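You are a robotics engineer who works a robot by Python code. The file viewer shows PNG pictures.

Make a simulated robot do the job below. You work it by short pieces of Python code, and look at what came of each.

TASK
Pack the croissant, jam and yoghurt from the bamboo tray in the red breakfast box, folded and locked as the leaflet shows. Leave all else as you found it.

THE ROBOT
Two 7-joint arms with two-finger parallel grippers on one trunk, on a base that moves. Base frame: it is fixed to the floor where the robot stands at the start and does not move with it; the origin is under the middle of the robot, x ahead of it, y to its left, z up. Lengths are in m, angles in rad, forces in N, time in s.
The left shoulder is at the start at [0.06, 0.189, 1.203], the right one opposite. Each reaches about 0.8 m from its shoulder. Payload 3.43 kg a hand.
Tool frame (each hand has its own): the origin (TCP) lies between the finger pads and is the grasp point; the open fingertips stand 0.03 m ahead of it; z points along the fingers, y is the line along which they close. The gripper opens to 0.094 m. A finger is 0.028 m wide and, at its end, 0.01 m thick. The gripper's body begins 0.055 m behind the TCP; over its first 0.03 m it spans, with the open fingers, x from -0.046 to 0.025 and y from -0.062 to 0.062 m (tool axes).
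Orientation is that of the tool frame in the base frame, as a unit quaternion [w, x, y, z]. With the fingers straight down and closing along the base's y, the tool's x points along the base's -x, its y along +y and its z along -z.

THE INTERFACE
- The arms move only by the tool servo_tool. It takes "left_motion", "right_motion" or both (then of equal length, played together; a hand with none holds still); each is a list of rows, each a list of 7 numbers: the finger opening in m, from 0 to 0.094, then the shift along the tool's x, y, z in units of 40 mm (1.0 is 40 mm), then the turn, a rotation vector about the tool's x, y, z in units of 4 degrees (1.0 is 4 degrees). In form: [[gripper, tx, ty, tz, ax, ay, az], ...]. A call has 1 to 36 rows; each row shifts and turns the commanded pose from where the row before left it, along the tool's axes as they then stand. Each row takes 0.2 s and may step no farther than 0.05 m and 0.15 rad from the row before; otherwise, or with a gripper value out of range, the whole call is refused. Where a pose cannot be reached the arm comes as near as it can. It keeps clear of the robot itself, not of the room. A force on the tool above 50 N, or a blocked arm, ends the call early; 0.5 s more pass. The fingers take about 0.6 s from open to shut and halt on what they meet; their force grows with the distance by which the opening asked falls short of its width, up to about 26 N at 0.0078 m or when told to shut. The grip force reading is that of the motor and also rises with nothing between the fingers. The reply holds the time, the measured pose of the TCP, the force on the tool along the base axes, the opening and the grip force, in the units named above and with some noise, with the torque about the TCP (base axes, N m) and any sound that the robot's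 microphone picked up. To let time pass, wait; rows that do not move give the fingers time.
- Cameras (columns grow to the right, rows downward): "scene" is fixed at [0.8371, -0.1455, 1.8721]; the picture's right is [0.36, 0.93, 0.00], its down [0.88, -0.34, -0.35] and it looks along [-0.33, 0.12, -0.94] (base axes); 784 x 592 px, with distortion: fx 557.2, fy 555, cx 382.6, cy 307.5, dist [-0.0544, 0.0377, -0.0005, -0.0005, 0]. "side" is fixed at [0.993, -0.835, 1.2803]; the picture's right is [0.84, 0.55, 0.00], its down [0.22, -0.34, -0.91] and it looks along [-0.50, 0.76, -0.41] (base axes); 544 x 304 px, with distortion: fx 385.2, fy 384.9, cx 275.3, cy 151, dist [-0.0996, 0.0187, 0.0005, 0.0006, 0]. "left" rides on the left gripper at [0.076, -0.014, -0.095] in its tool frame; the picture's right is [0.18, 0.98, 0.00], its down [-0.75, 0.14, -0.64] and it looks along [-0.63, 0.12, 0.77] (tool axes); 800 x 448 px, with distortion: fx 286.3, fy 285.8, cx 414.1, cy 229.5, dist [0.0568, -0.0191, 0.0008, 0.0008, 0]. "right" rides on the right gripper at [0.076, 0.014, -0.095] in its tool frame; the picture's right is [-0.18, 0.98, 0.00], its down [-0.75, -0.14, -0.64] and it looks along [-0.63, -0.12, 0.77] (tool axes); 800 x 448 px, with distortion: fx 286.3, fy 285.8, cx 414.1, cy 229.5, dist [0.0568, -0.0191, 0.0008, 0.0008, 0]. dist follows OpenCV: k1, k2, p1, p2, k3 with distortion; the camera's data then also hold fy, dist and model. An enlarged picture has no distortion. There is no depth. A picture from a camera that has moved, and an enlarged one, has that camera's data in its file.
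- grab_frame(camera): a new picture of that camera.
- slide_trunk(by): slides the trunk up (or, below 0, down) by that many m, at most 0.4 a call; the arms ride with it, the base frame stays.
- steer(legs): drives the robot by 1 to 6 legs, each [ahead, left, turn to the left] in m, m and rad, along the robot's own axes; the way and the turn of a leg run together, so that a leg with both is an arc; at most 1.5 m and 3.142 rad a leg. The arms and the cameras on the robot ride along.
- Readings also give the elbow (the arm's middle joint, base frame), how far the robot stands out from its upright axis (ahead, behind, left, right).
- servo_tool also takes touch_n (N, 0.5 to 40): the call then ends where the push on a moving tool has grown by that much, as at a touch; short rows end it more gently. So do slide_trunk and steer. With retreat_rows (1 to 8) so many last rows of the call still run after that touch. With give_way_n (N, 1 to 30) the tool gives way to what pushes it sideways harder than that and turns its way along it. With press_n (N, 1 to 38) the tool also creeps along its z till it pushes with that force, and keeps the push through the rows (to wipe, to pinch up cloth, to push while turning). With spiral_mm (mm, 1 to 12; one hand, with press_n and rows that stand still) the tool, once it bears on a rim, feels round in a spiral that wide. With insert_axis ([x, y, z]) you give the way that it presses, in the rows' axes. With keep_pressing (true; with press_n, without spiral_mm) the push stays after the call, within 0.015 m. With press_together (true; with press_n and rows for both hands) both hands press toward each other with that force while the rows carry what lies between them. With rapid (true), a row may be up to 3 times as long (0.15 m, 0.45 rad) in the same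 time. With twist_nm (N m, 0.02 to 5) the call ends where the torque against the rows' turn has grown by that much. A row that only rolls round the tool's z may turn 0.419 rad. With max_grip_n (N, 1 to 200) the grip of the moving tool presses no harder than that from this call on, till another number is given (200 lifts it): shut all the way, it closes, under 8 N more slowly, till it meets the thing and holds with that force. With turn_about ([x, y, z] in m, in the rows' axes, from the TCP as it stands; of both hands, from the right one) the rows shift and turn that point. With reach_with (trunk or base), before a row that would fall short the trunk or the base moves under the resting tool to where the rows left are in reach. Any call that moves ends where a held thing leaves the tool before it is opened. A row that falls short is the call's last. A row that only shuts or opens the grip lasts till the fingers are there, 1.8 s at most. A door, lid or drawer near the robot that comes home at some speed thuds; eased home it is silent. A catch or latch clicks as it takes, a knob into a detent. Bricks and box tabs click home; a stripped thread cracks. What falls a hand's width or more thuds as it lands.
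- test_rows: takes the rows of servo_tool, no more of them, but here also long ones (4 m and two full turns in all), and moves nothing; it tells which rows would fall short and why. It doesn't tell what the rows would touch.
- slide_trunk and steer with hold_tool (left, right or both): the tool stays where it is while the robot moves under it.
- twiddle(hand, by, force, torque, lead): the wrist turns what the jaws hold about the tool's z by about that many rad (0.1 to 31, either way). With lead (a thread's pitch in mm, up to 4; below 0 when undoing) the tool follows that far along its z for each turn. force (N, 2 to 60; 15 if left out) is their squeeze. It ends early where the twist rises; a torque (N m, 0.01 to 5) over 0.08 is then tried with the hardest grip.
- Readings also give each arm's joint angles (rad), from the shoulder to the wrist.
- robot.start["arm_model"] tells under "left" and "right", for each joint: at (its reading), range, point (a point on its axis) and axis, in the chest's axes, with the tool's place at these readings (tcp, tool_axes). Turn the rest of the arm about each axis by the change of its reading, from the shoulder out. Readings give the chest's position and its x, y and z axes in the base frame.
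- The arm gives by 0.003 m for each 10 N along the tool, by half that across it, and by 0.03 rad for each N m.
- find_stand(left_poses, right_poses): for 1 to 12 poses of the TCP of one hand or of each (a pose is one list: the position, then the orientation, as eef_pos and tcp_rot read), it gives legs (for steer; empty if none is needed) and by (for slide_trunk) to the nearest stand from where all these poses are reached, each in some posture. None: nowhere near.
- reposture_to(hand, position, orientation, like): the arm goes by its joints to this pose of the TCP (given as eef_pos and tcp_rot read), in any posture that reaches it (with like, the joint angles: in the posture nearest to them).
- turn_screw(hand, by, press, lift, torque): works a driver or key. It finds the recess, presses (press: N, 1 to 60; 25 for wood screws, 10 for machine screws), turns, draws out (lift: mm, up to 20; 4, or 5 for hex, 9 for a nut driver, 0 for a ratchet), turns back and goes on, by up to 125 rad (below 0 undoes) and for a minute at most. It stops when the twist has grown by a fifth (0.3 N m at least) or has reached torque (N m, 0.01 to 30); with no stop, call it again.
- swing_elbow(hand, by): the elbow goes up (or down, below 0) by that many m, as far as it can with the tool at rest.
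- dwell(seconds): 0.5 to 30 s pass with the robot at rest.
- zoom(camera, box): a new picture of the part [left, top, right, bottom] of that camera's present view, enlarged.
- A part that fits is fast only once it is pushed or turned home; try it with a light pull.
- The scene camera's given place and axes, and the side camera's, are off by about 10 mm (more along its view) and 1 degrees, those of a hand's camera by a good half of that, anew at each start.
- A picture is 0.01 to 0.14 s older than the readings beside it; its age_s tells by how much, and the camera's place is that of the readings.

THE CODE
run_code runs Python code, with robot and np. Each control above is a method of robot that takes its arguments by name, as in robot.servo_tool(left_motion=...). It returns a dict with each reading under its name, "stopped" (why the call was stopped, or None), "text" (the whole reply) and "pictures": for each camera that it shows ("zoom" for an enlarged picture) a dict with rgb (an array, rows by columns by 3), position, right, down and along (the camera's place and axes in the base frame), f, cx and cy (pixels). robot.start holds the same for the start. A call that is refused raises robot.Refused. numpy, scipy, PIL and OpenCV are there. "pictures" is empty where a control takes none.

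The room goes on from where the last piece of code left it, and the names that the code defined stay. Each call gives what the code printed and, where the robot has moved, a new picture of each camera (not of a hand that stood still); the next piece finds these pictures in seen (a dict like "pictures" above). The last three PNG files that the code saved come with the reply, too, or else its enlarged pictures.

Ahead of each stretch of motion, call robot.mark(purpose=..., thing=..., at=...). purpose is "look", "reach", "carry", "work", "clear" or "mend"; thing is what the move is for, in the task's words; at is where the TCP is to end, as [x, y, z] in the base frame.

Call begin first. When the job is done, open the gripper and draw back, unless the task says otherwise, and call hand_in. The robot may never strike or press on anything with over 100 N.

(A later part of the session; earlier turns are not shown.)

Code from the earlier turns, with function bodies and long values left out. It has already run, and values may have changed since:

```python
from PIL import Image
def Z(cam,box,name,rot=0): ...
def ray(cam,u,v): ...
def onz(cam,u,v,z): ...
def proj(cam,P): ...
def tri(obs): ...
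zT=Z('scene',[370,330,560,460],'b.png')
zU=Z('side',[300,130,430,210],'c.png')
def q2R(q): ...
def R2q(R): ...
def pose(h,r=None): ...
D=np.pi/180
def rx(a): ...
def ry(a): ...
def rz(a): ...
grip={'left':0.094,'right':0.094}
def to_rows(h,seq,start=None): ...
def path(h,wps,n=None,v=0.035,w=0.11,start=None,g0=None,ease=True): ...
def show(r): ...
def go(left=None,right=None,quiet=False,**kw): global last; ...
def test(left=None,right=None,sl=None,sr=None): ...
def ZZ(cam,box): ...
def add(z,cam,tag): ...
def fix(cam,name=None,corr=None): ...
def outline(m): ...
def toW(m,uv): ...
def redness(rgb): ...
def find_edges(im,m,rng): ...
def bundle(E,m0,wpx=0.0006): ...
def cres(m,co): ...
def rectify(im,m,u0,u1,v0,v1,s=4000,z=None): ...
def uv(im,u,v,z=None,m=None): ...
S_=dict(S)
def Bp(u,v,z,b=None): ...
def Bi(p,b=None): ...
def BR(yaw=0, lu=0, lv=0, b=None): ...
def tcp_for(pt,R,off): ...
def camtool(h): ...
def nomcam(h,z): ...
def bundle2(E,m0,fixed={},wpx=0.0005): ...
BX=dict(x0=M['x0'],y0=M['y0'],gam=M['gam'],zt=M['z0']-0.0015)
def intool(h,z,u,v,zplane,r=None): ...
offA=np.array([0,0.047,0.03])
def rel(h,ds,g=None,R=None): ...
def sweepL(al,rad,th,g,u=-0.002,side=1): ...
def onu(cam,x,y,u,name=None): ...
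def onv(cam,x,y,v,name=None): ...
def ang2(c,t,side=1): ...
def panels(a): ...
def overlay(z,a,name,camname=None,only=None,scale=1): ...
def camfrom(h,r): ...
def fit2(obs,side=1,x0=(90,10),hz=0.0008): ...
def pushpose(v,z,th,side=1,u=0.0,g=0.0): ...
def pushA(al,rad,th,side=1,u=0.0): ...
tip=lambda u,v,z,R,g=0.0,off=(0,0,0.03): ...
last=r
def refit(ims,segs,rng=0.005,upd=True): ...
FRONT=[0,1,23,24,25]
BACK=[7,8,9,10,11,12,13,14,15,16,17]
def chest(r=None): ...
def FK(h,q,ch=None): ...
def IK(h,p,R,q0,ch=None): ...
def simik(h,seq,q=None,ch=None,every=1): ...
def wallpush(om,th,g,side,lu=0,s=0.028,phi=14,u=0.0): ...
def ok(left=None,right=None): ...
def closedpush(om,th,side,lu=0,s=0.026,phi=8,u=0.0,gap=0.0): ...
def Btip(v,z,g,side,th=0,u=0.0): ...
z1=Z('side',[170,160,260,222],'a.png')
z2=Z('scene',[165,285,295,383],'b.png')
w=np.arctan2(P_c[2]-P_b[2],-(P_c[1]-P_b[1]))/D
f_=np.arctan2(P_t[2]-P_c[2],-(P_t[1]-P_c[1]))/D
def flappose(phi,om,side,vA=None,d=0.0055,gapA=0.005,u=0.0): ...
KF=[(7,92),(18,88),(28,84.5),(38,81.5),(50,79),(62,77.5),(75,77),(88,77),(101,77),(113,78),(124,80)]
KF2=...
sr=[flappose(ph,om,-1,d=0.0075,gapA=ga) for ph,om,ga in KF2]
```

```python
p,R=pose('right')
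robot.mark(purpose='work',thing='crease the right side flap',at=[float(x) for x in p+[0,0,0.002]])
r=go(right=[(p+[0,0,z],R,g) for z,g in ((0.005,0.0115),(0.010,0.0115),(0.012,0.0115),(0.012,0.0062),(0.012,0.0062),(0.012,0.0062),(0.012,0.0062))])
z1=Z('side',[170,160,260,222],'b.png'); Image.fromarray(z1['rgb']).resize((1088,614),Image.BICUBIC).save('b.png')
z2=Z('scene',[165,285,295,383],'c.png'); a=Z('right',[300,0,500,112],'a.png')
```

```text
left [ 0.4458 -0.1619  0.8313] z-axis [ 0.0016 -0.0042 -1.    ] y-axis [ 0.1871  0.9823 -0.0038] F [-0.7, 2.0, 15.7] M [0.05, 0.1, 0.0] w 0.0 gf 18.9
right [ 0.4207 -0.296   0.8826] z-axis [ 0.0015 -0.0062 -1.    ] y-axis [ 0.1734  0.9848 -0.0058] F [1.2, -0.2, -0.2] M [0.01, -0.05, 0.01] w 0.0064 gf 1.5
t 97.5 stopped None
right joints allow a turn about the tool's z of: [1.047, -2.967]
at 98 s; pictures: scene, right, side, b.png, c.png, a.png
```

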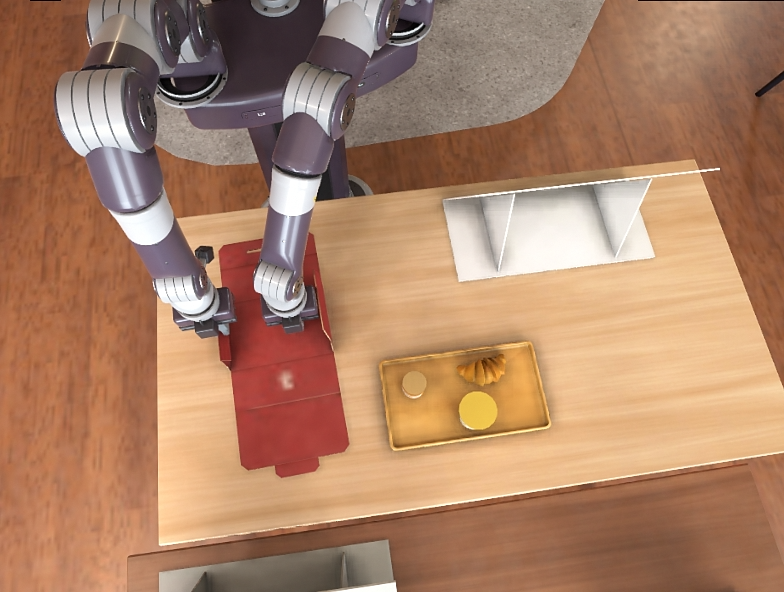

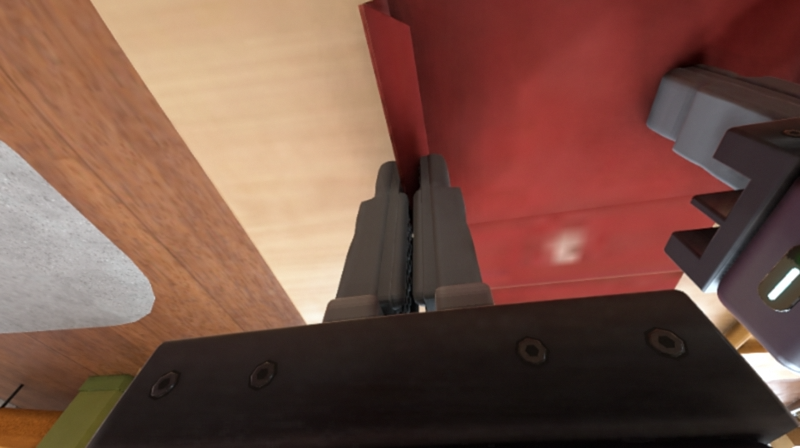

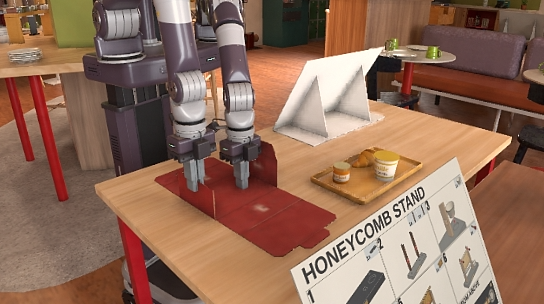

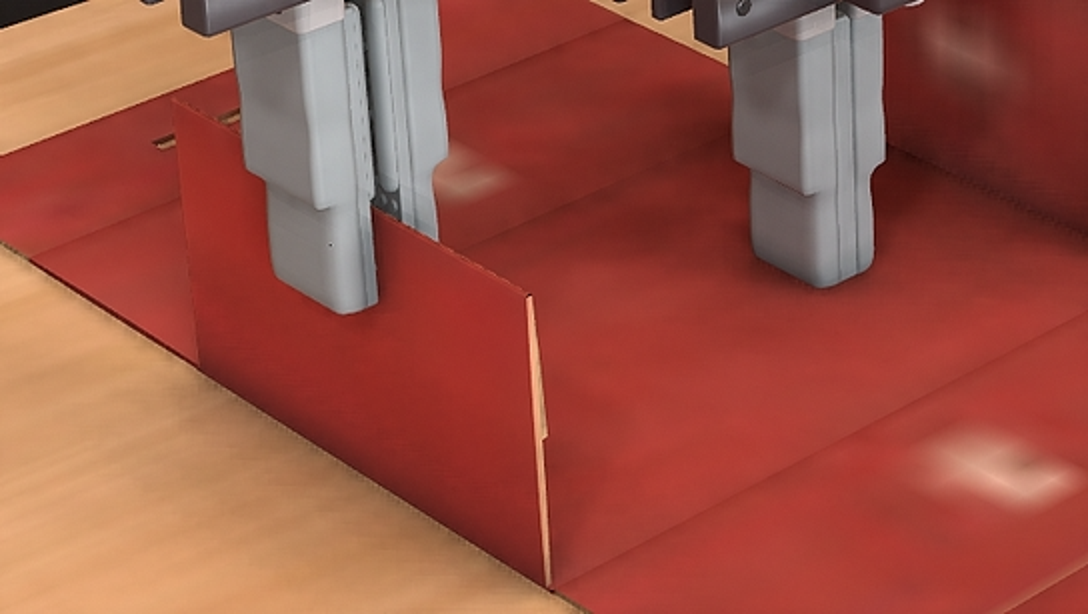

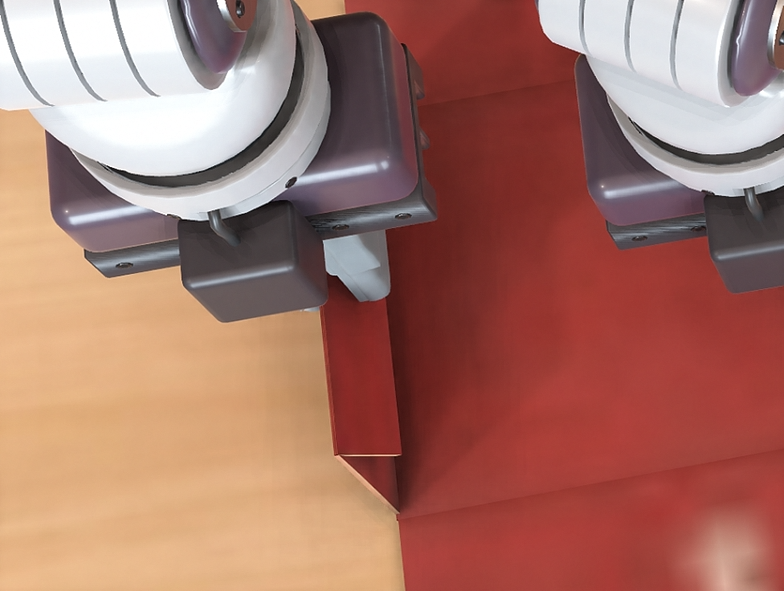

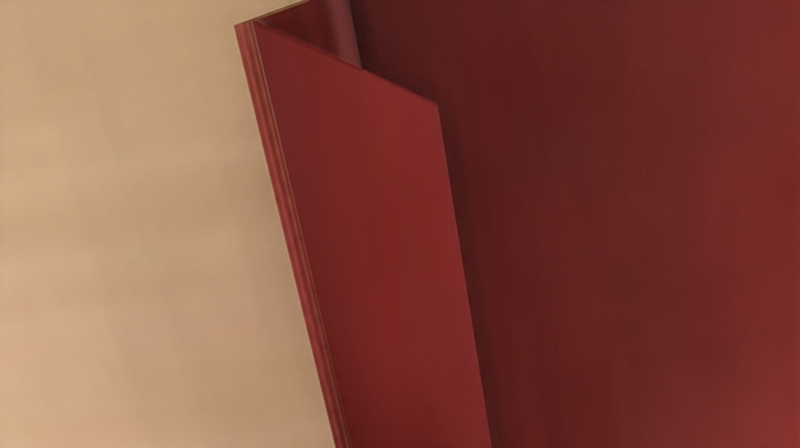

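```python
sl=path('left',[tip(0,0.040,0.06,BR()),tip(0,0.047,0.115,BR(),0.004),Btip(0.07,0.134,0.016,1),Btip(0.096,0.130,0.026,1)],v=0.03)
if ok(left=sl):
    robot.mark(purpose='reach',thing='left side flap',at=[float(x) for x in sl[-1][0]])
    r=go(left=sl)
z1=Z('side',[215,120,305,195],'b.png'); Image.fromarray(z1['rgb']).resize((1088,614),Image.BICUBIC).save('b.png')
z2=Z('scene',[270,270,400,368],'c.png'); a=Z('left',[300,0,600,230],'a.png')
p,R=pose('left'); print('B inner corner',Bi(p+R@[0,-0.013,0.03]))
```

```text
every row is in reach
left [ 0.4564 -0.0921  0.9543] z-axis [-0.0002 -0.002  -1.    ] y-axis [ 0.1714  0.9852 -0.002 ] F [-0.5, 0.1, -0.6] M [0.0, -0.01, -0.01] w 0.026 gf 0.1
right [ 0.4209 -0.2962  0.8825] z-axis [-0.0005 -0.006  -1.    ] y-axis [ 0.1734  0.9848 -0.006 ] F [-0.4, 0.7, 1.0] M [-0.02, -0.02, 0.01] w 0.0063 gf 1.0
t 99.7 stopped None
left joints allow a turn about the tool's z of: [3.316, -2.443]
B inner corner [-0.0019  0.0971  0.124 ]
at 100 s; pictures: scene, left, side, b.png, c.png, a.png
```

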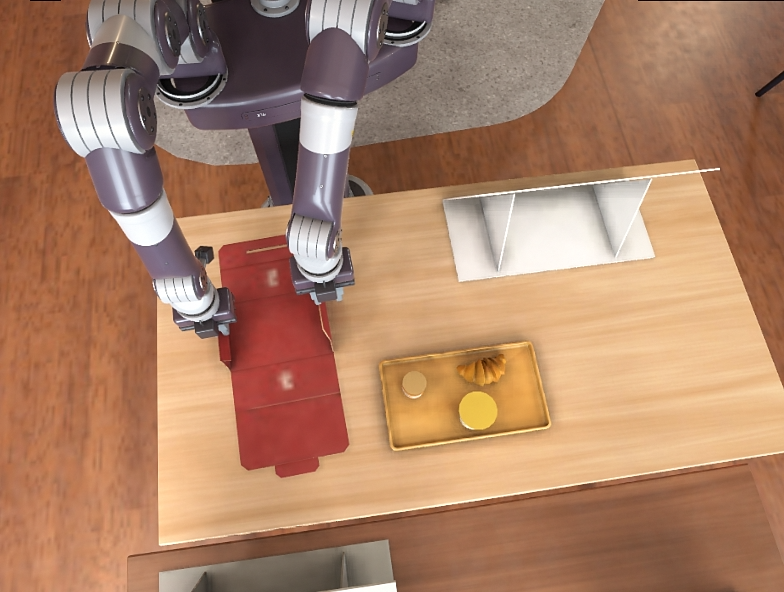

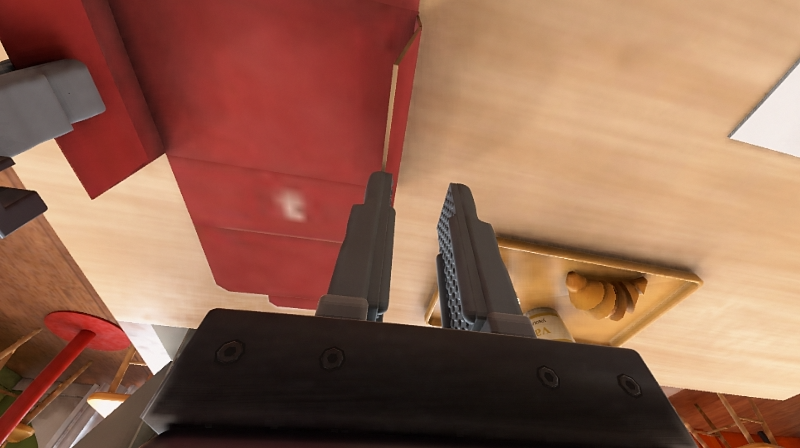

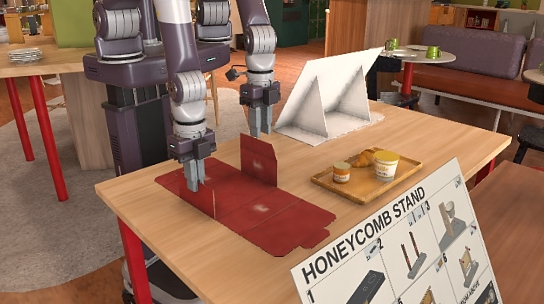

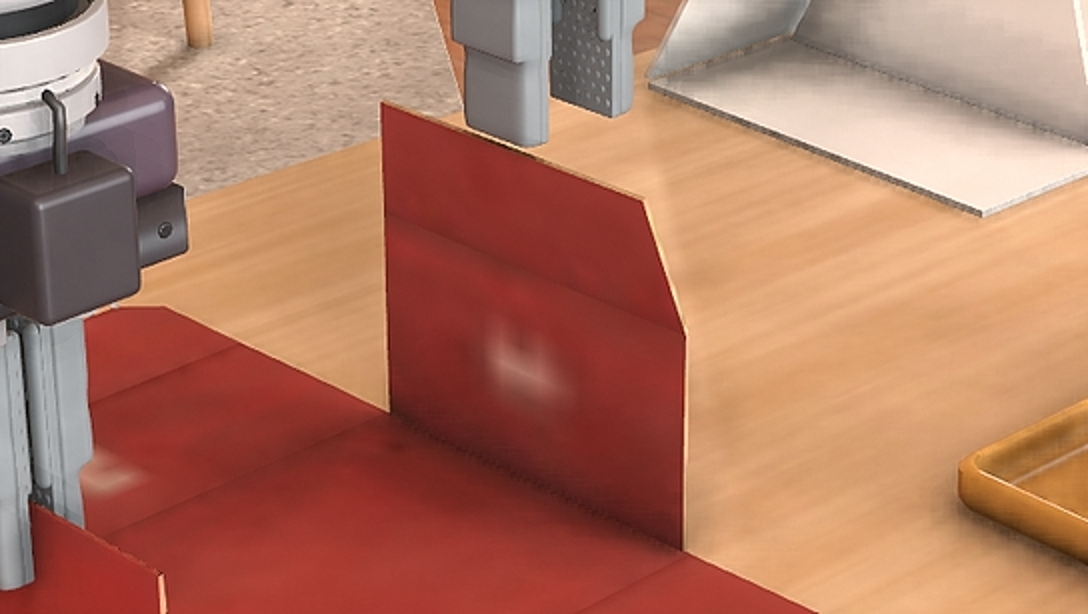

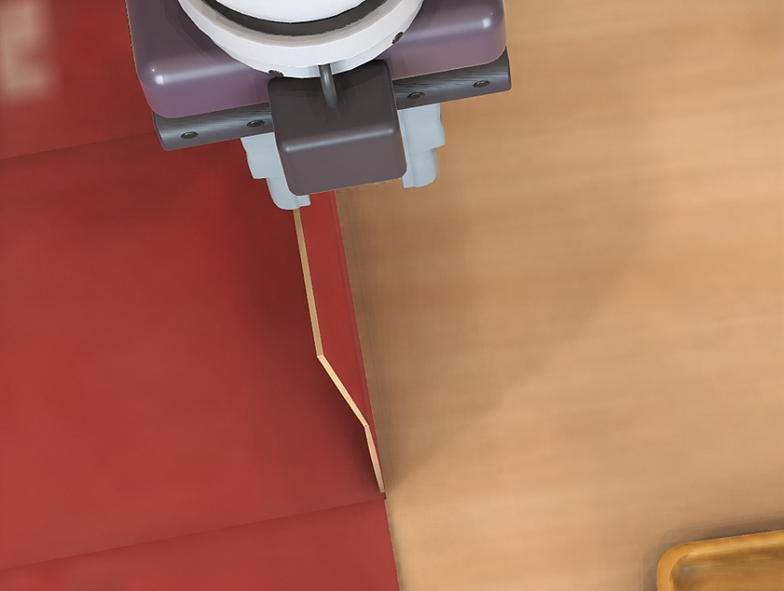

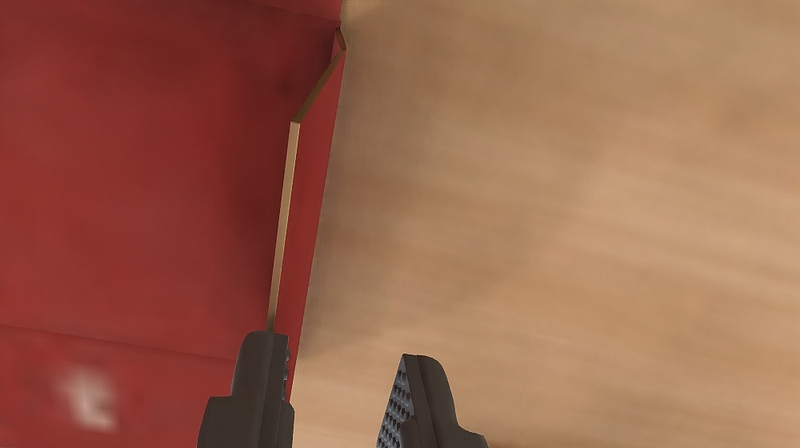

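```python
for nm,ob in (('t',[(z1,645/2-.25,200/2-.25),(z2,320,355)]),('c',[(z1,687/2-.25,335/2-.25),(z2,366,426)]),('b',[(z1,684/2-.25,549/2-.25),(z2,383,492)])):
    p,e=tri([(fix(ob[0][0],'side'),*ob[0][1:]),(fix(ob[1][0],'scene'),*ob[1][1:])]); print(nm,Bi(p),e)
tv=[Bi(intool('left',a,*k,0.8003+0.1195)) for k in [(295,123),(272,325)]]; print(tv)
dv=tv[1][1]-0.0895; print('dv',dv)
def sh(s,d): return (s[0]+rz(BX['gam'])@np.array(d,float),s[1],s[2])
KF=[(10,92),(19,88),(28,84.5),(38,81.5),(50,79),(62,77.5),(75,77),(88,77),(101,77)]
sl=[Btip(0.0955,0.1215,0.027,1)]+[flappose(ph,om,1,vA=0.123,d=0.0062) for ph,om in KF]
sl+=[flappose(ph,om,1,d=0.0445-s,gapA=ga) for ph,om,s,ga in [(108,79,0.037,0.005),(110,82,0.031,0.002),(111,85,0.026,0.001),(116,87,0.0225,0.001),(128,88,0.0225,0.001),(141,89,0.0225,0.001),(153,90,0.0225,0.001),(163,90,0.0225,0.001)]]
sl+=[Btip(0.0955,0.0535,0.0058,1)]*4
sl=[sh(s,[0,dv,0]) for s in sl]
for s in sl: print(Bi(s[0]+s[1]@[0,-s[2]/2,0.03]),round(s[2],4))
if abs(dv)<0.004 and ok(left=sl):
    robot.mark(purpose='work',thing='fold in the left side flap',at=[float(x) for x in sl[-1][0]])
    r=go(left=sl)
z1=Z('side',[215,120,305,195],'b.png'); Image.fromarray(z1['rgb']).resize((1088,614),Image.BICUBIC).save('b.png')
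z2=Z('scene',[270,270,400,368],'c.png'); a=Z('left',[300,0,600,230],'a.png')
```

```text
t [0.0583 0.0917 0.1186] [0.0001, 0.0001]
c [0.0683 0.0999 0.0748] [0.0001, 0.0001]
b [0.0684 0.0993 0.0014] [0.0003, 0.0003]
[array([-0.0576,  0.0916,  0.1195]), array([-0.0142,  0.0922,  0.1195])]
dv 0.002688853029772023
[0.     0.0982 0.1215] 0.027
[0.    0.098 0.119] 0.0277
[-0.      0.0994  0.1181] 0.0263
[-0.      0.0999  0.1165] 0.0258
[0.     0.0989 0.1137] 0.0268
[0.     0.0959 0.1091] 0.0298
[-0.      0.0918  0.1032] 0.0339
[-0.      0.0868  0.0952] 0.0389
[-0.      0.0829  0.0859] 0.0428
[-0.      0.0812  0.0759] 0.0445
[-0.      0.0801  0.0704] 0.0418
[-0.      0.0825  0.0691] 0.0325
[0.     0.0839 0.0688] 0.0263
[0.     0.0855 0.0673] 0.0221
[-0.      0.0865  0.0628] 0.0198
[0.     0.0888 0.0587] 0.0162
[0.     0.0916 0.0557] 0.0121
[-0.      0.0952  0.0541] 0.0085
[0.     0.0982 0.0535] 0.0058
[0.     0.0982 0.0535] 0.0058
[0.     0.0982 0.0535] 0.0058
[0.     0.0982 0.0535] 0.0058
every row is in reach
left [ 0.4564 -0.101   0.8837] z-axis [-0.0022 -0.0018 -1.    ] y-axis [ 0.1773  0.9842 -0.0022] F [-0.4, -0.1, 1.6] M [-0.02, -0.01, 0.03] w 0.0065 gf 1.0
right [ 0.4209 -0.2961  0.8822] z-axis [-0.0005 -0.006  -1.    ] y-axis [ 0.1734  0.9848 -0.006 ] F [-0.2, 1.8, 1.6] M [0.07, 0.02, -0.02] w 0.0064 gf 1.0
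t 104.6 stopped None
left joints allow a turn about the tool's z of: [3.316, -2.443]
at 105 s; pictures: scene, left, side, b.png, c.png, a.png
```

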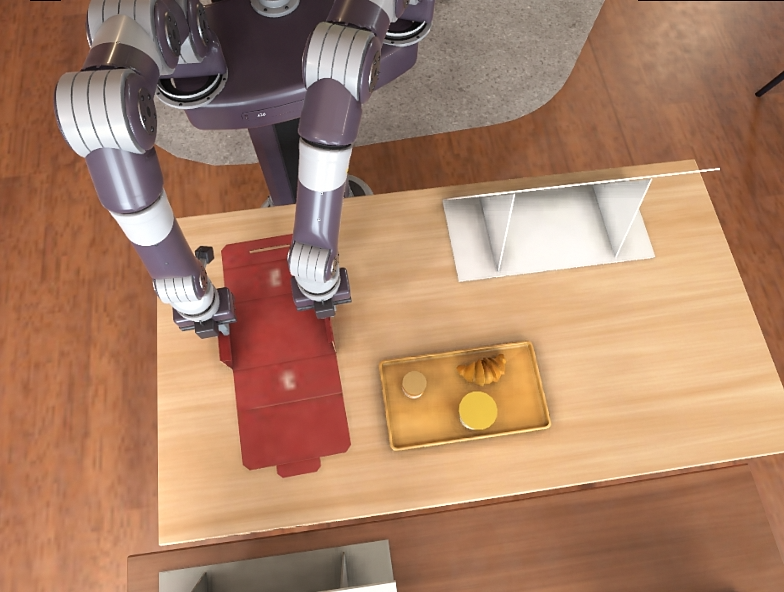

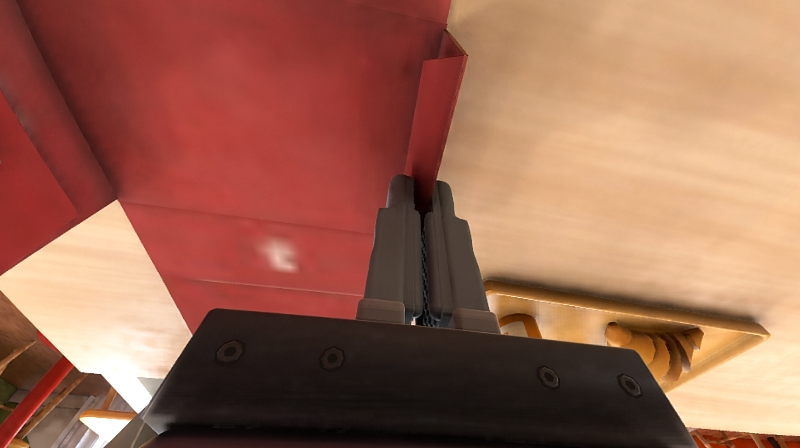

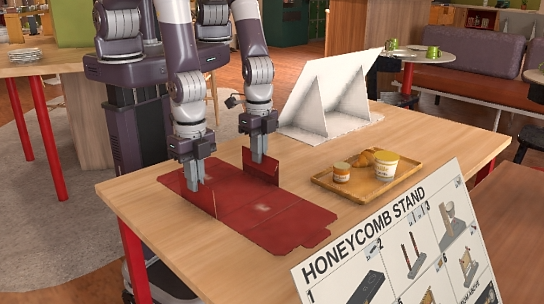

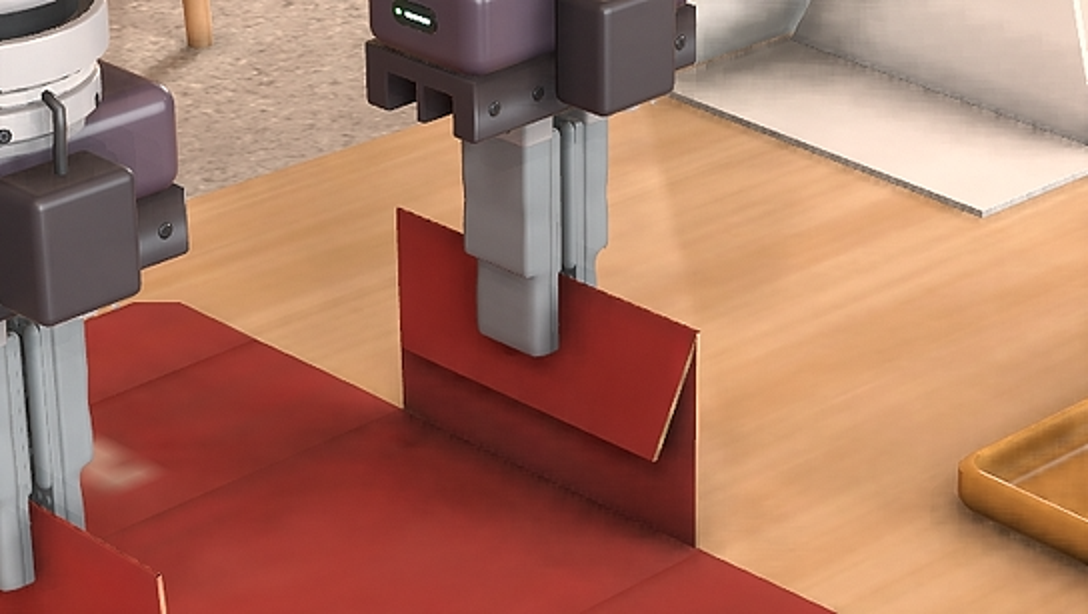

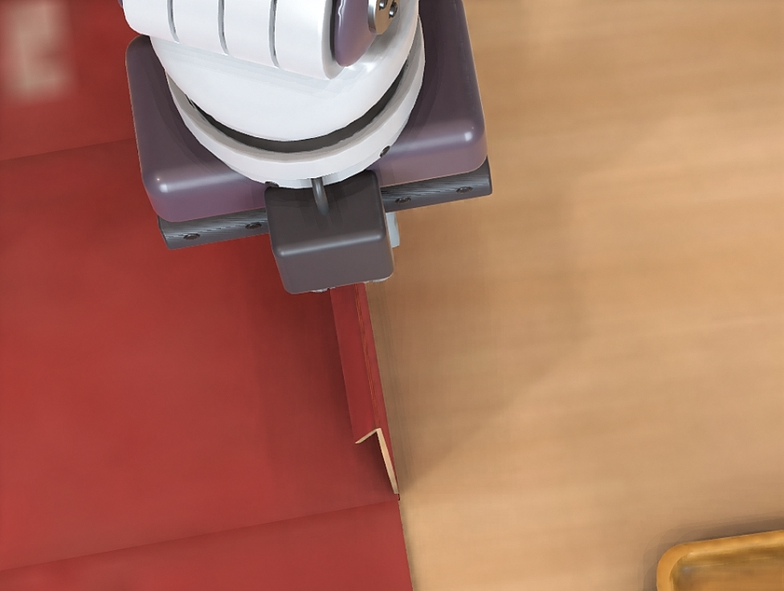

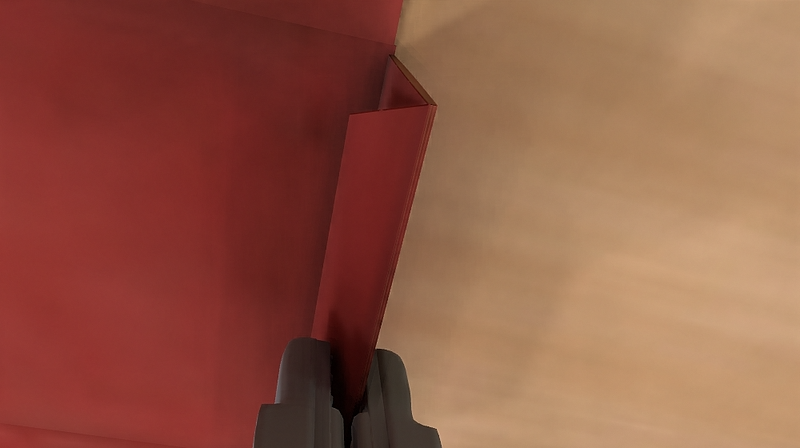

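```python
def tri3(z1,z2,pl,side):
    Q={}
    for nm,(a1,b1,a2,b2) in pl.items():
        p,e=tri([(fix(z1,'side'),a1/2-.25,b1/2-.25),(fix(z2,'scene'),a2,b2)]); Q[nm]=Bi(p); print(nm,Q[nm],e)
    w=np.arctan2(Q['c'][2]-Q['b'][2],side*(Q['c'][1]-Q['b'][1]))/D; f_=np.arctan2(Q['t'][2]-Q['c'][2],side*(Q['t'][1]-Q['c'][1]))/D; print('wall',w,'fold',(f_-w)%360)
tri3(z1,z2,dict(t=(656,460,356,443),c=(697,333,378,430),b=(696,545,397,493)),1)
```

```text
t [0.0601 0.0947 0.0315] [0.0002, 0.0002]
c [0.0699 0.103  0.0748] [0.0005, 0.0005]
b [0.0696 0.1037 0.0015] [0.0004, 0.0004]
wall 90.48724044995805 fold 168.64246138220267
at 105 s; pictures: none, as the robot has not moved
```

```python
p,R=pose('left'); Bc=Bi(p+R@[0,-0.003,0.03]); dvl=Bc[1]-0.0955; print(dvl)
sl=[sh(flappose(ph,90,1,d=0.0445-0.023,gapA=ga),[0,dvl,0]) for ph,ga in [(155,0.002),(137,0.003),(118,0.004),(100,0.005),(84,0.006)]]
sl+=path('left',[tip(0,0.105,0.115,BR(),0.035),tip(-0.01,0.16,0.15,BR(),0.06),tip(-0.03,0.185,0.15,BR(),0.08)],start=sl[-1][:2],g0=sl[-1][2],v=0.03,ease=False)
if ok(left=sl):
    robot.mark(purpose='clear',thing='left side flap',at=[float(x) for x in sl[-1][0]])
    r=go(left=sl)
fS=fix(S_)
tA,tB,tC=onz(fS,157.5,222,0.80),onz(fS,160,545,0.80),onz(fS,695,160,0.80); print(tA,tB,tC,np.degrees(np.arctan2(*(tB-tA)[1::-1])))
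fT,fU=fix(zT),fix(zU)
jam,e=tri([(fT,182,244),(fU,179.5,135)]); yog,e2=tri([(fT,444,357),(fU,352,98)]); print(jam,e,yog,e2)
trayc=[tri([(fT,*a_),(fU,*b_)])[0] for a_,b_ in (((42,155),(62,180)),((92,518),(262,270)),((742,428),(490,128)),((660,75),(300,64)))]; print(trayc)
b=Z('side',[160,125,300,225],'b.png')
```

```text
0.002820683514403566
every row is in reach
left [ 0.4432 -0.016   0.9814] z-axis [ 0.0038 -0.0023 -1.    ] y-axis [ 0.1734  0.9849 -0.0016] F [-1.0, -0.4, -0.1] M [0.01, 0.0, 0.01] w 0.0806 gf 0.1
right [ 0.4209 -0.2963  0.8822] z-axis [-0.0005 -0.006  -1.    ] y-axis [ 0.1734  0.9848 -0.006 ] F [-0.1, -0.1, 1.2] M [0.01, -0.02, 0.0] w 0.0063 gf 1.2
t 107.2 stopped None
left joints allow a turn about the tool's z of: [3.316, -2.618]
[ 0.1206 -0.3698  0.8   ] [ 0.7466 -0.5145  0.8   ] [0.3929 0.7944 0.8   ] -13.017658384031739
[0.6458 0.0014 0.8485] [0.0004, 0.0004] [0.7348 0.0851 0.867 ] [0.0004, 0.0004]
[array([ 0.5777, -0.0382,  0.8117]), array([ 0.7389, -0.0769,  0.8137]), array([0.8058, 0.2086, 0.8133]), array([0.6448, 0.248 , 0.8121])]
at 107 s; pictures: scene, left, side, b.png
```

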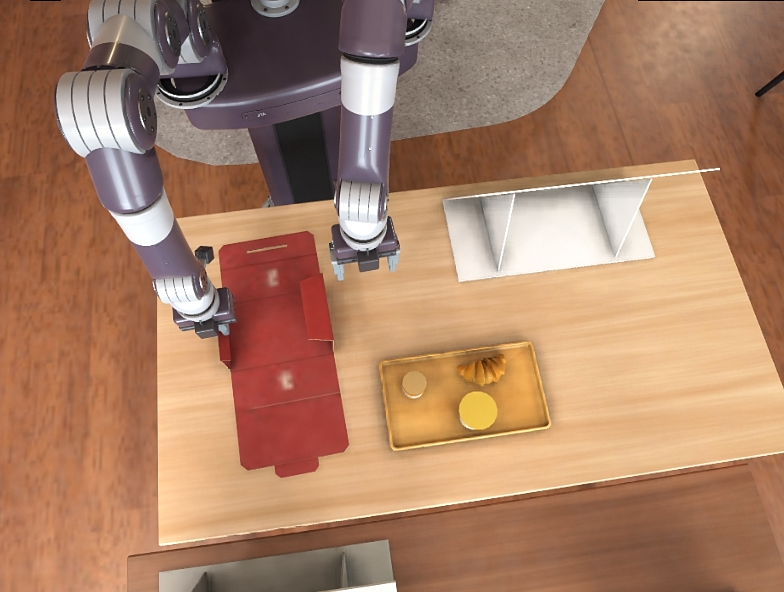

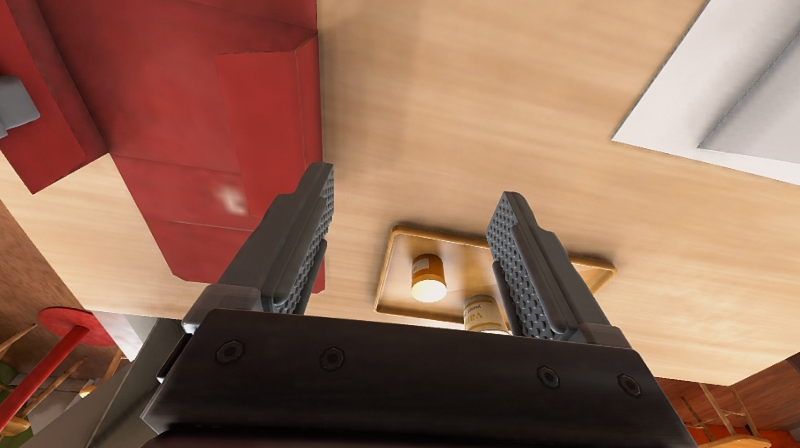

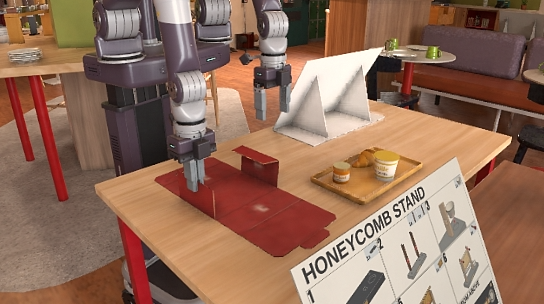

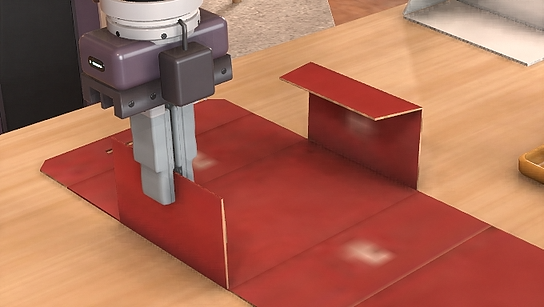

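```python
refit([ZZ('scene',[190,330,400,488]),ZZ('scene',[190,215,350,335]),ZZ('side',[130,150,340,268])],FRONT+BACK)
et=(tB-tA)/np.linalg.norm(tB-tA); nt=np.array([-et[1],et[0],0])
cT=tA+0.228*et+0.235*nt; gT=np.arctan2(et[1],et[0])-np.pi/2; print(cT,gT/D)
p,R=pose('right'); pb=Bi(p); n=20
wt=np.ones(n); wt[[0,-1]]=0.3; wt[[1,-2]]=0.7; ss=np.cumsum(wt)/wt.sum()
sr=[]
for s_ in ss:
    sc=min(1,s_*1.3); bx=dict(BX,x0=BX['x0']+(cT[0]-BX['x0'])*sc,y0=BX['y0']+(cT[1]-BX['y0'])*sc,gam=BX['gam']+(gT-BX['gam'])*s_)
    sr.append((Bp(*pb,b=bx),rz(bx['gam']-BX['gam'])@R,grip['right']))
print(sr[-1][0])
if ok(right=sr):
    robot.mark(purpose='carry',thing='red breakfast box (turn it so both ends can be folded)',at=[float(x) for x in sr[-1][0]])
    r=go(right=sr)
    BX.update(x0=cT[0],y0=cT[1],gam=gT)
Z('scene',[120,200,400,410],'a.png');
```

```text
fit [ 0.4391 -0.2015 -0.1779] n [96, 61, 152] rms mm 0.33 shift [ 0.0002 -0.0006] dgam -0.10448136092637536
[ 0.3957 -0.1922  0.8   ] -103.01765838403173
[ 0.302  -0.1693  0.8822]
every row is in reach
left [ 0.4432 -0.0159  0.9814] z-axis [ 0.0018 -0.0022 -1.    ] y-axis [ 0.1734  0.9849 -0.0018] F [-0.1, 0.0, -0.1] M [-0.02, 0.02, 0.0] w 0.0806 gf 0.0
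right [ 0.3006 -0.1696  0.882 ] z-axis [-0.0072 -0.0006 -1.    ] y-axis [ 0.9747 -0.2235 -0.0069] F [0.0, -0.7, -1.1] M [0.01, -0.02, 0.02] w 0.0063 gf 0.8
t 112.2 stopped None
right joints allow a turn about the tool's z of: [1.047, -4.887]
at 112 s; pictures: scene, right, side, a.png
```

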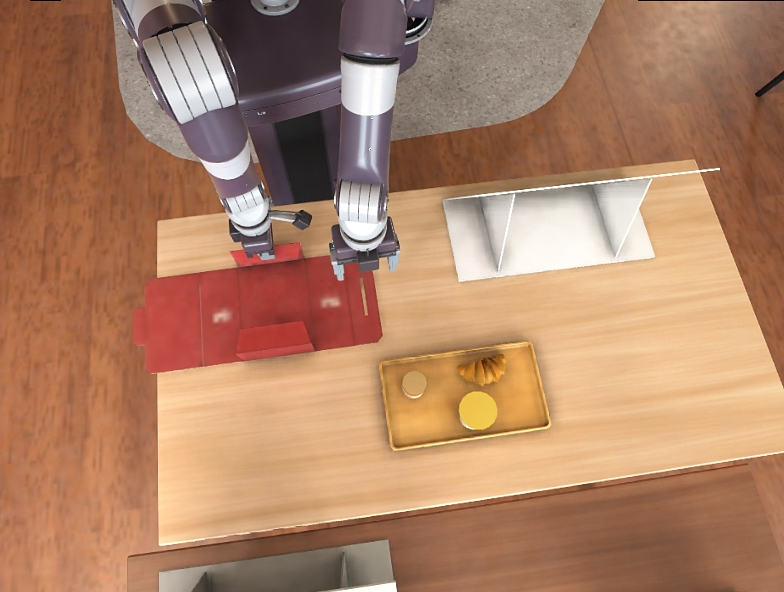

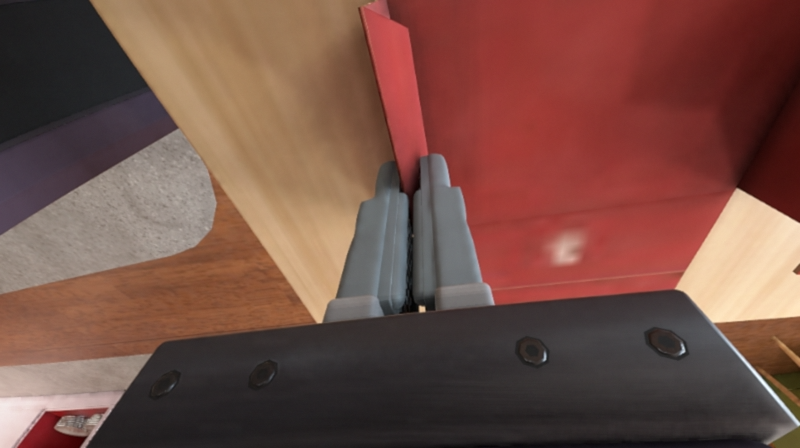

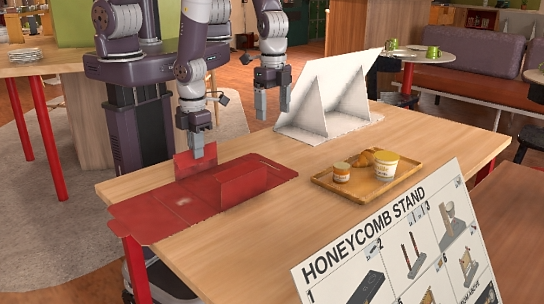

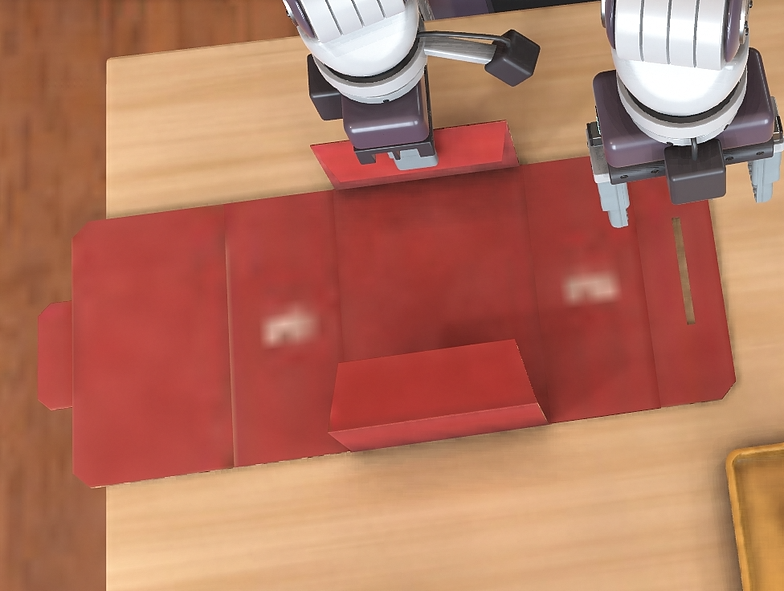

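```python
refit([ZZ('scene',[120,235,280,385]),ZZ('scene',[280,240,400,360]),ZZ('side',[100,150,310,268])],FRONT+BACK,rng=0.007)
def mkBF(): return dict(BX,gam=BX['gam']+np.pi/2)
BF=mkBF()
def FR(yaw=0,lx=0,ly=0): return BR(yaw,lx,ly,b=BF)
def Fp(x,y,z): return Bp(x,y,z,b=BF)
def Fi(p): return Bi(p,b=BF)
def ftip(x,y,z,R,g=0.0,off=(0,0,0.03)): return (tcp_for(Fp(x,y,z),R,off),R,g)
p,R=pose('right'); Bc=Bi(p+R@[0,0.003,0.03]); dvr=Bc[1]+0.0955; print(Bc)
sr=[sh(flappose(ph,90,-1,d=0.0445-0.023,gapA=ga),[Bc[0],dvr,0]) for ph,ga in [(155,0.002),(137,0.003),(118,0.004),(100,0.005),(84,0.006)]]
sr+=path('right',[ftip(-0.08,-0.003,0.10,FR(-85),0.025),ftip(-0.03,-0.02,0.10,FR(-45),0.0),ftip(0,-0.03,0.06,FR(-10),0.0),ftip(0,-0.03,0.010,FR(0),0.0)],start=sr[-1][:2],g0=sr[-1][2],v=0.025,w=0.125)
sl0=[(pose('left')[0],pose('left')[1],grip['left'])]*4
sl=sl0+path('left',[ftip(0,0.21,0.06,FR(0,0,2),0.094,offA),ftip(0,0.2075,0.010,FR(0,0,2),0.094,offA)],n=len(sr)-4)
if ok(left=sl,right=sr):
    robot.mark(purpose='reach',thing='slotted front flap of the red box',at=[float(x) for x in sl[-1][0]])
    r=go(left=sl,right=sr)
p,R=pose('left'); print('A',Fi(p+R@offA),'B',Fi(p+R@[0,-0.047,0.03])); p,R=pose('right'); print(Fi(p+R@[0,0,0.03]))
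a=Z('left',[440,150,600,270],'a.png'); b=Z('side',[170,130,320,225],'b.png')
```

```text
fit [ 0.3969 -0.1918 -1.7936] n [68, 52, 154] rms mm 0.97 shift [-0.0006  0.0011] dgam 0.250875105627337
[-0.0003 -0.0961  0.0517]
right hand would fall short: row 11, 12, 13, 15 (row 11: the arm can't take that pose from this posture; short by 0.009 m and 0.105 rad; another posture of the arm reaches the last pose; with reach_with the robot looks for a place from which the rows are in reach)
A [0.004  0.2287 0.151 ] B [0.0086 0.1348 0.1512]
[-0.0991  0.0003  0.0517]
at 112 s; pictures: scene, side, a.png, b.png
```

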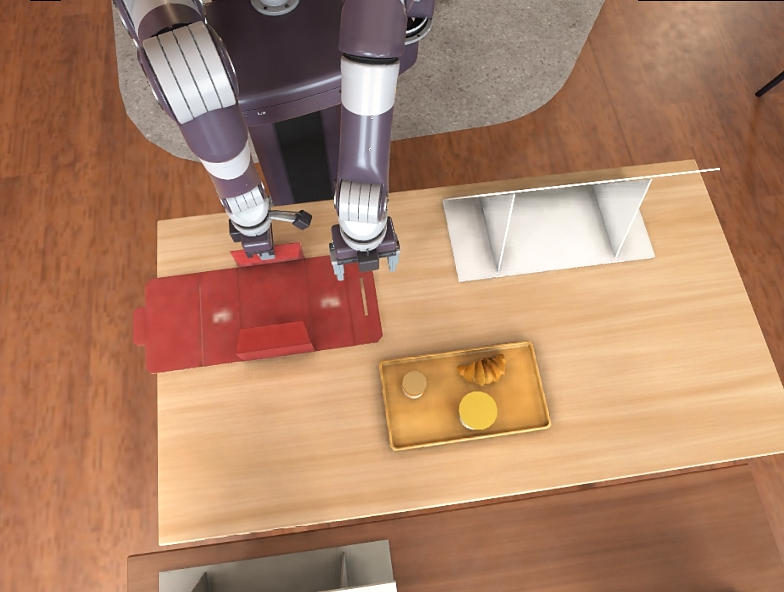

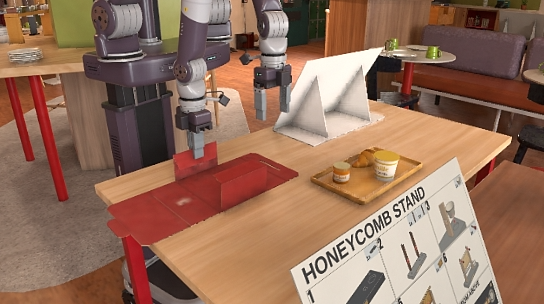

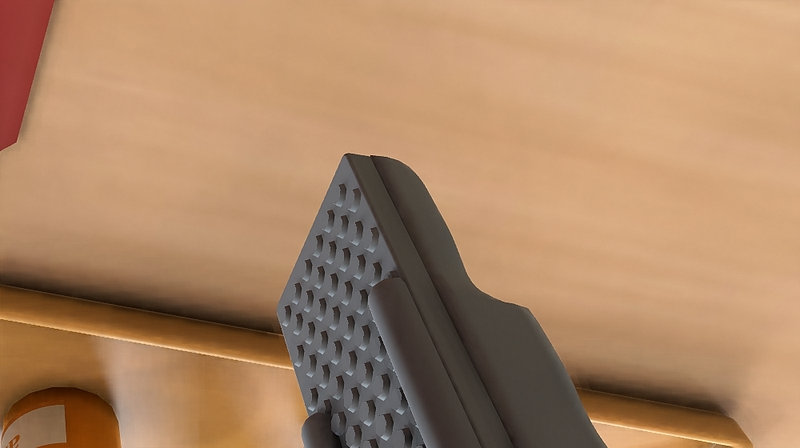

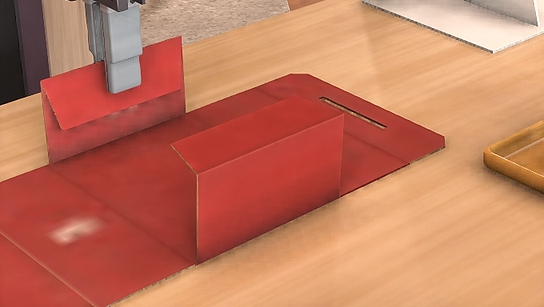

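```python
print(last['right_joint angles'],last['right_elbow'])
simik('right',sr)
rel5=sr[:5]
for nm,wps in {'late':[ftip(-0.08,-0.003,0.095,FR(-88),0.025),ftip(-0.02,-0.01,0.095,FR(-75),0.0),ftip(0,-0.025,0.05,FR(-40),0.0),ftip(0,-0.03,0.010,FR(0),0.0)],
 'mid':[ftip(-0.08,-0.003,0.092,FR(-88),0.025),ftip(-0.03,-0.015,0.09,FR(-65),0.0),ftip(0,-0.03,0.06,FR(-25),0.0),ftip(0,-0.03,0.010,FR(0),0.0)]}.items():
    s2=rel5+path('right',wps,start=rel5[-1][:2],g0=rel5[-1][2],v=0.025,w=0.125); print(nm,len(s2)); test(right=s2)
print('alone'); test(right=sr)
```

```text
[-0.079, 0.714, 0.429, 2.204, -0.002, -0.202, 1.876] [0.3222, -0.1656, 1.3578]
0 [-0.08  0.71  0.42  2.2   0.   -0.19  1.87] 0.0 0.0
1 [-0.08  0.7   0.41  2.21  0.   -0.18  1.87] 0.0 0.0
2 [-0.08  0.68  0.4   2.22  0.   -0.16  1.87] 0.0 0.0
3 [-0.08  0.66  0.4   2.23  0.   -0.14  1.87] 0.0 0.0
4 [-0.08  0.63  0.39  2.25  0.   -0.12  1.87] 0.0 0.0
5 [-0.07  0.6   0.37  2.26  0.   -0.09  1.83] 0.0 0.0
6 [-0.05  0.58  0.34  2.26  0.01 -0.03  1.73] 0.0 0.0
7 [-0.03  0.56  0.38  2.2  -0.07  0.    1.67] 0.0 0.0
8 [-0.01  0.58  0.36  2.18 -0.01  0.03  1.47] 0.0 0.0
9 [ 0.01  0.59  0.34  2.16 -0.    0.05  1.33] 0.0 0.0
10 [ 0.03  0.6   0.33  2.14 -0.    0.07  1.2 ] 0.0 0.0
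11 [ 0.04  0.61  0.32  2.12 -0.    0.09  1.07] 0.0 0.0
12 [ 0.05  0.62  0.31  2.1  -0.    0.11  0.94] 0.0 0.0
13 [ 0.06  0.64  0.3   2.07 -0.    0.12  0.81] 0.0 0.0
14 [ 0.07  0.67  0.3   2.04 -0.    0.13  0.68] 0.0 0.0
15 [ 0.08  0.71  0.3   2.   -0.    0.13  0.55] 0.0 0.0
16 [ 0.09  0.75  0.3   1.97 -0.    0.12  0.42] 0.0 0.0
17 [ 0.09  0.78  0.31  1.95 -0.    0.1   0.3 ] 0.0 0.0
18 [ 0.09  0.84  0.32  1.91 -0.    0.07  0.22] 0.0 0.0
19 [ 0.09  0.9   0.33  1.87 -0.    0.04  0.16] 0.0 0.0
20 [ 0.09  0.93  0.33  1.85 -0.01  0.03  0.14] 0.0 0.0
late 21
every row is in reach
mid 20
every row is in reach
alone
right hand would fall short: row 11, 12, 13, 15 (row 11: the arm can't take that pose from this posture; short by 0.009 m and 0.105 rad; another posture of the arm reaches the last pose; with reach_with the robot looks for a place from which the rows are in reach)
at 112 s; pictures: scene, side
```

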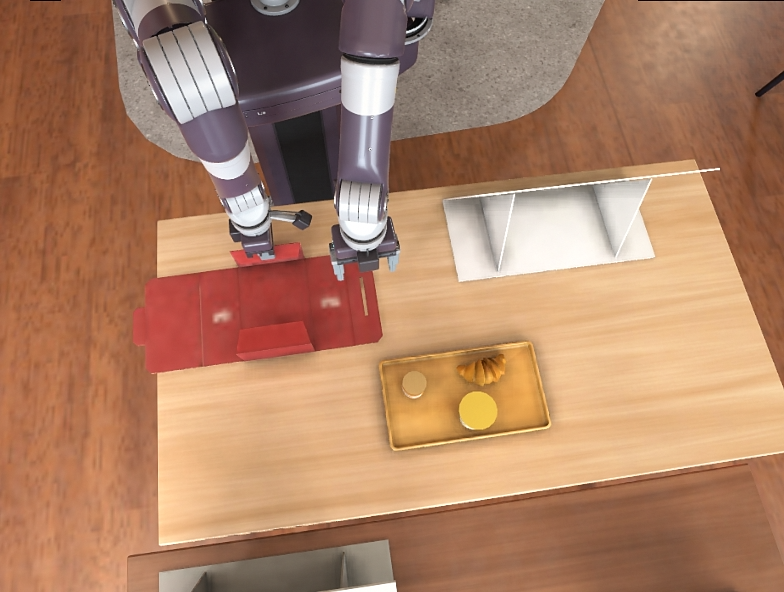

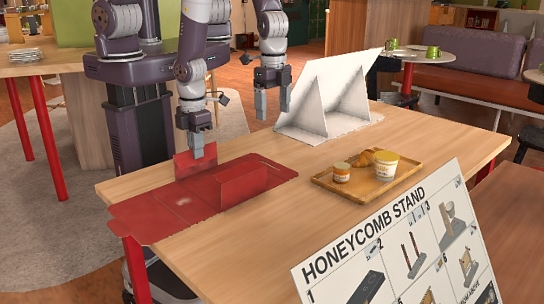

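```python
sr=s2
sl=sl0+path('left',[ftip(0,0.21,0.06,FR(0,0,2),0.094,offA),ftip(0,0.2075,0.010,FR(0,0,2),0.094,offA)],n=len(sr)-4)
if ok(left=sl,right=sr):
    robot.mark(purpose='reach',thing='slotted front flap of the red box',at=[float(x) for x in sl[-1][0]])
    r=go(left=sl,right=sr)
p,R=pose('left'); print('A',Fi(p+R@offA),'B',Fi(p+R@[0,-0.047,0.03])); p,R=pose('right'); print(Fi(p+R@[0,0,0.03]))
a=Z('left',[440,150,600,270],'a.png'); b=Z('side',[160,130,320,225],'b.png')
```

```text
every row is in reach
left [ 0.4336 -0.0321  0.8408] z-axis [-0.0073 -0.0293 -0.9995] y-axis [ 0.2224  0.9745 -0.0302] F [0.3, -0.5, -0.2] M [0.02, -0.01, 0.02] w 0.0922 gf 0.0
right [ 0.3915 -0.2217  0.8405] z-axis [-0.006   0.0007 -1.    ] y-axis [ 0.2186  0.9758 -0.0007] F [-0.2, -0.9, 0.4] M [0.01, -0.03, 0.0] w 0.0 gf 18.5
t 117.0 stopped None
left joints allow a turn about the tool's z of: [3.142, -2.793] | right joints allow a turn about the tool's z of: [5.76, -5.934]
A [0.0005 0.21   0.0091] B [0.0004 0.116  0.0119]
[ 0.0011 -0.0304  0.0102]
at 117 s; pictures: scene, right, left, side, a.png, b.png
```

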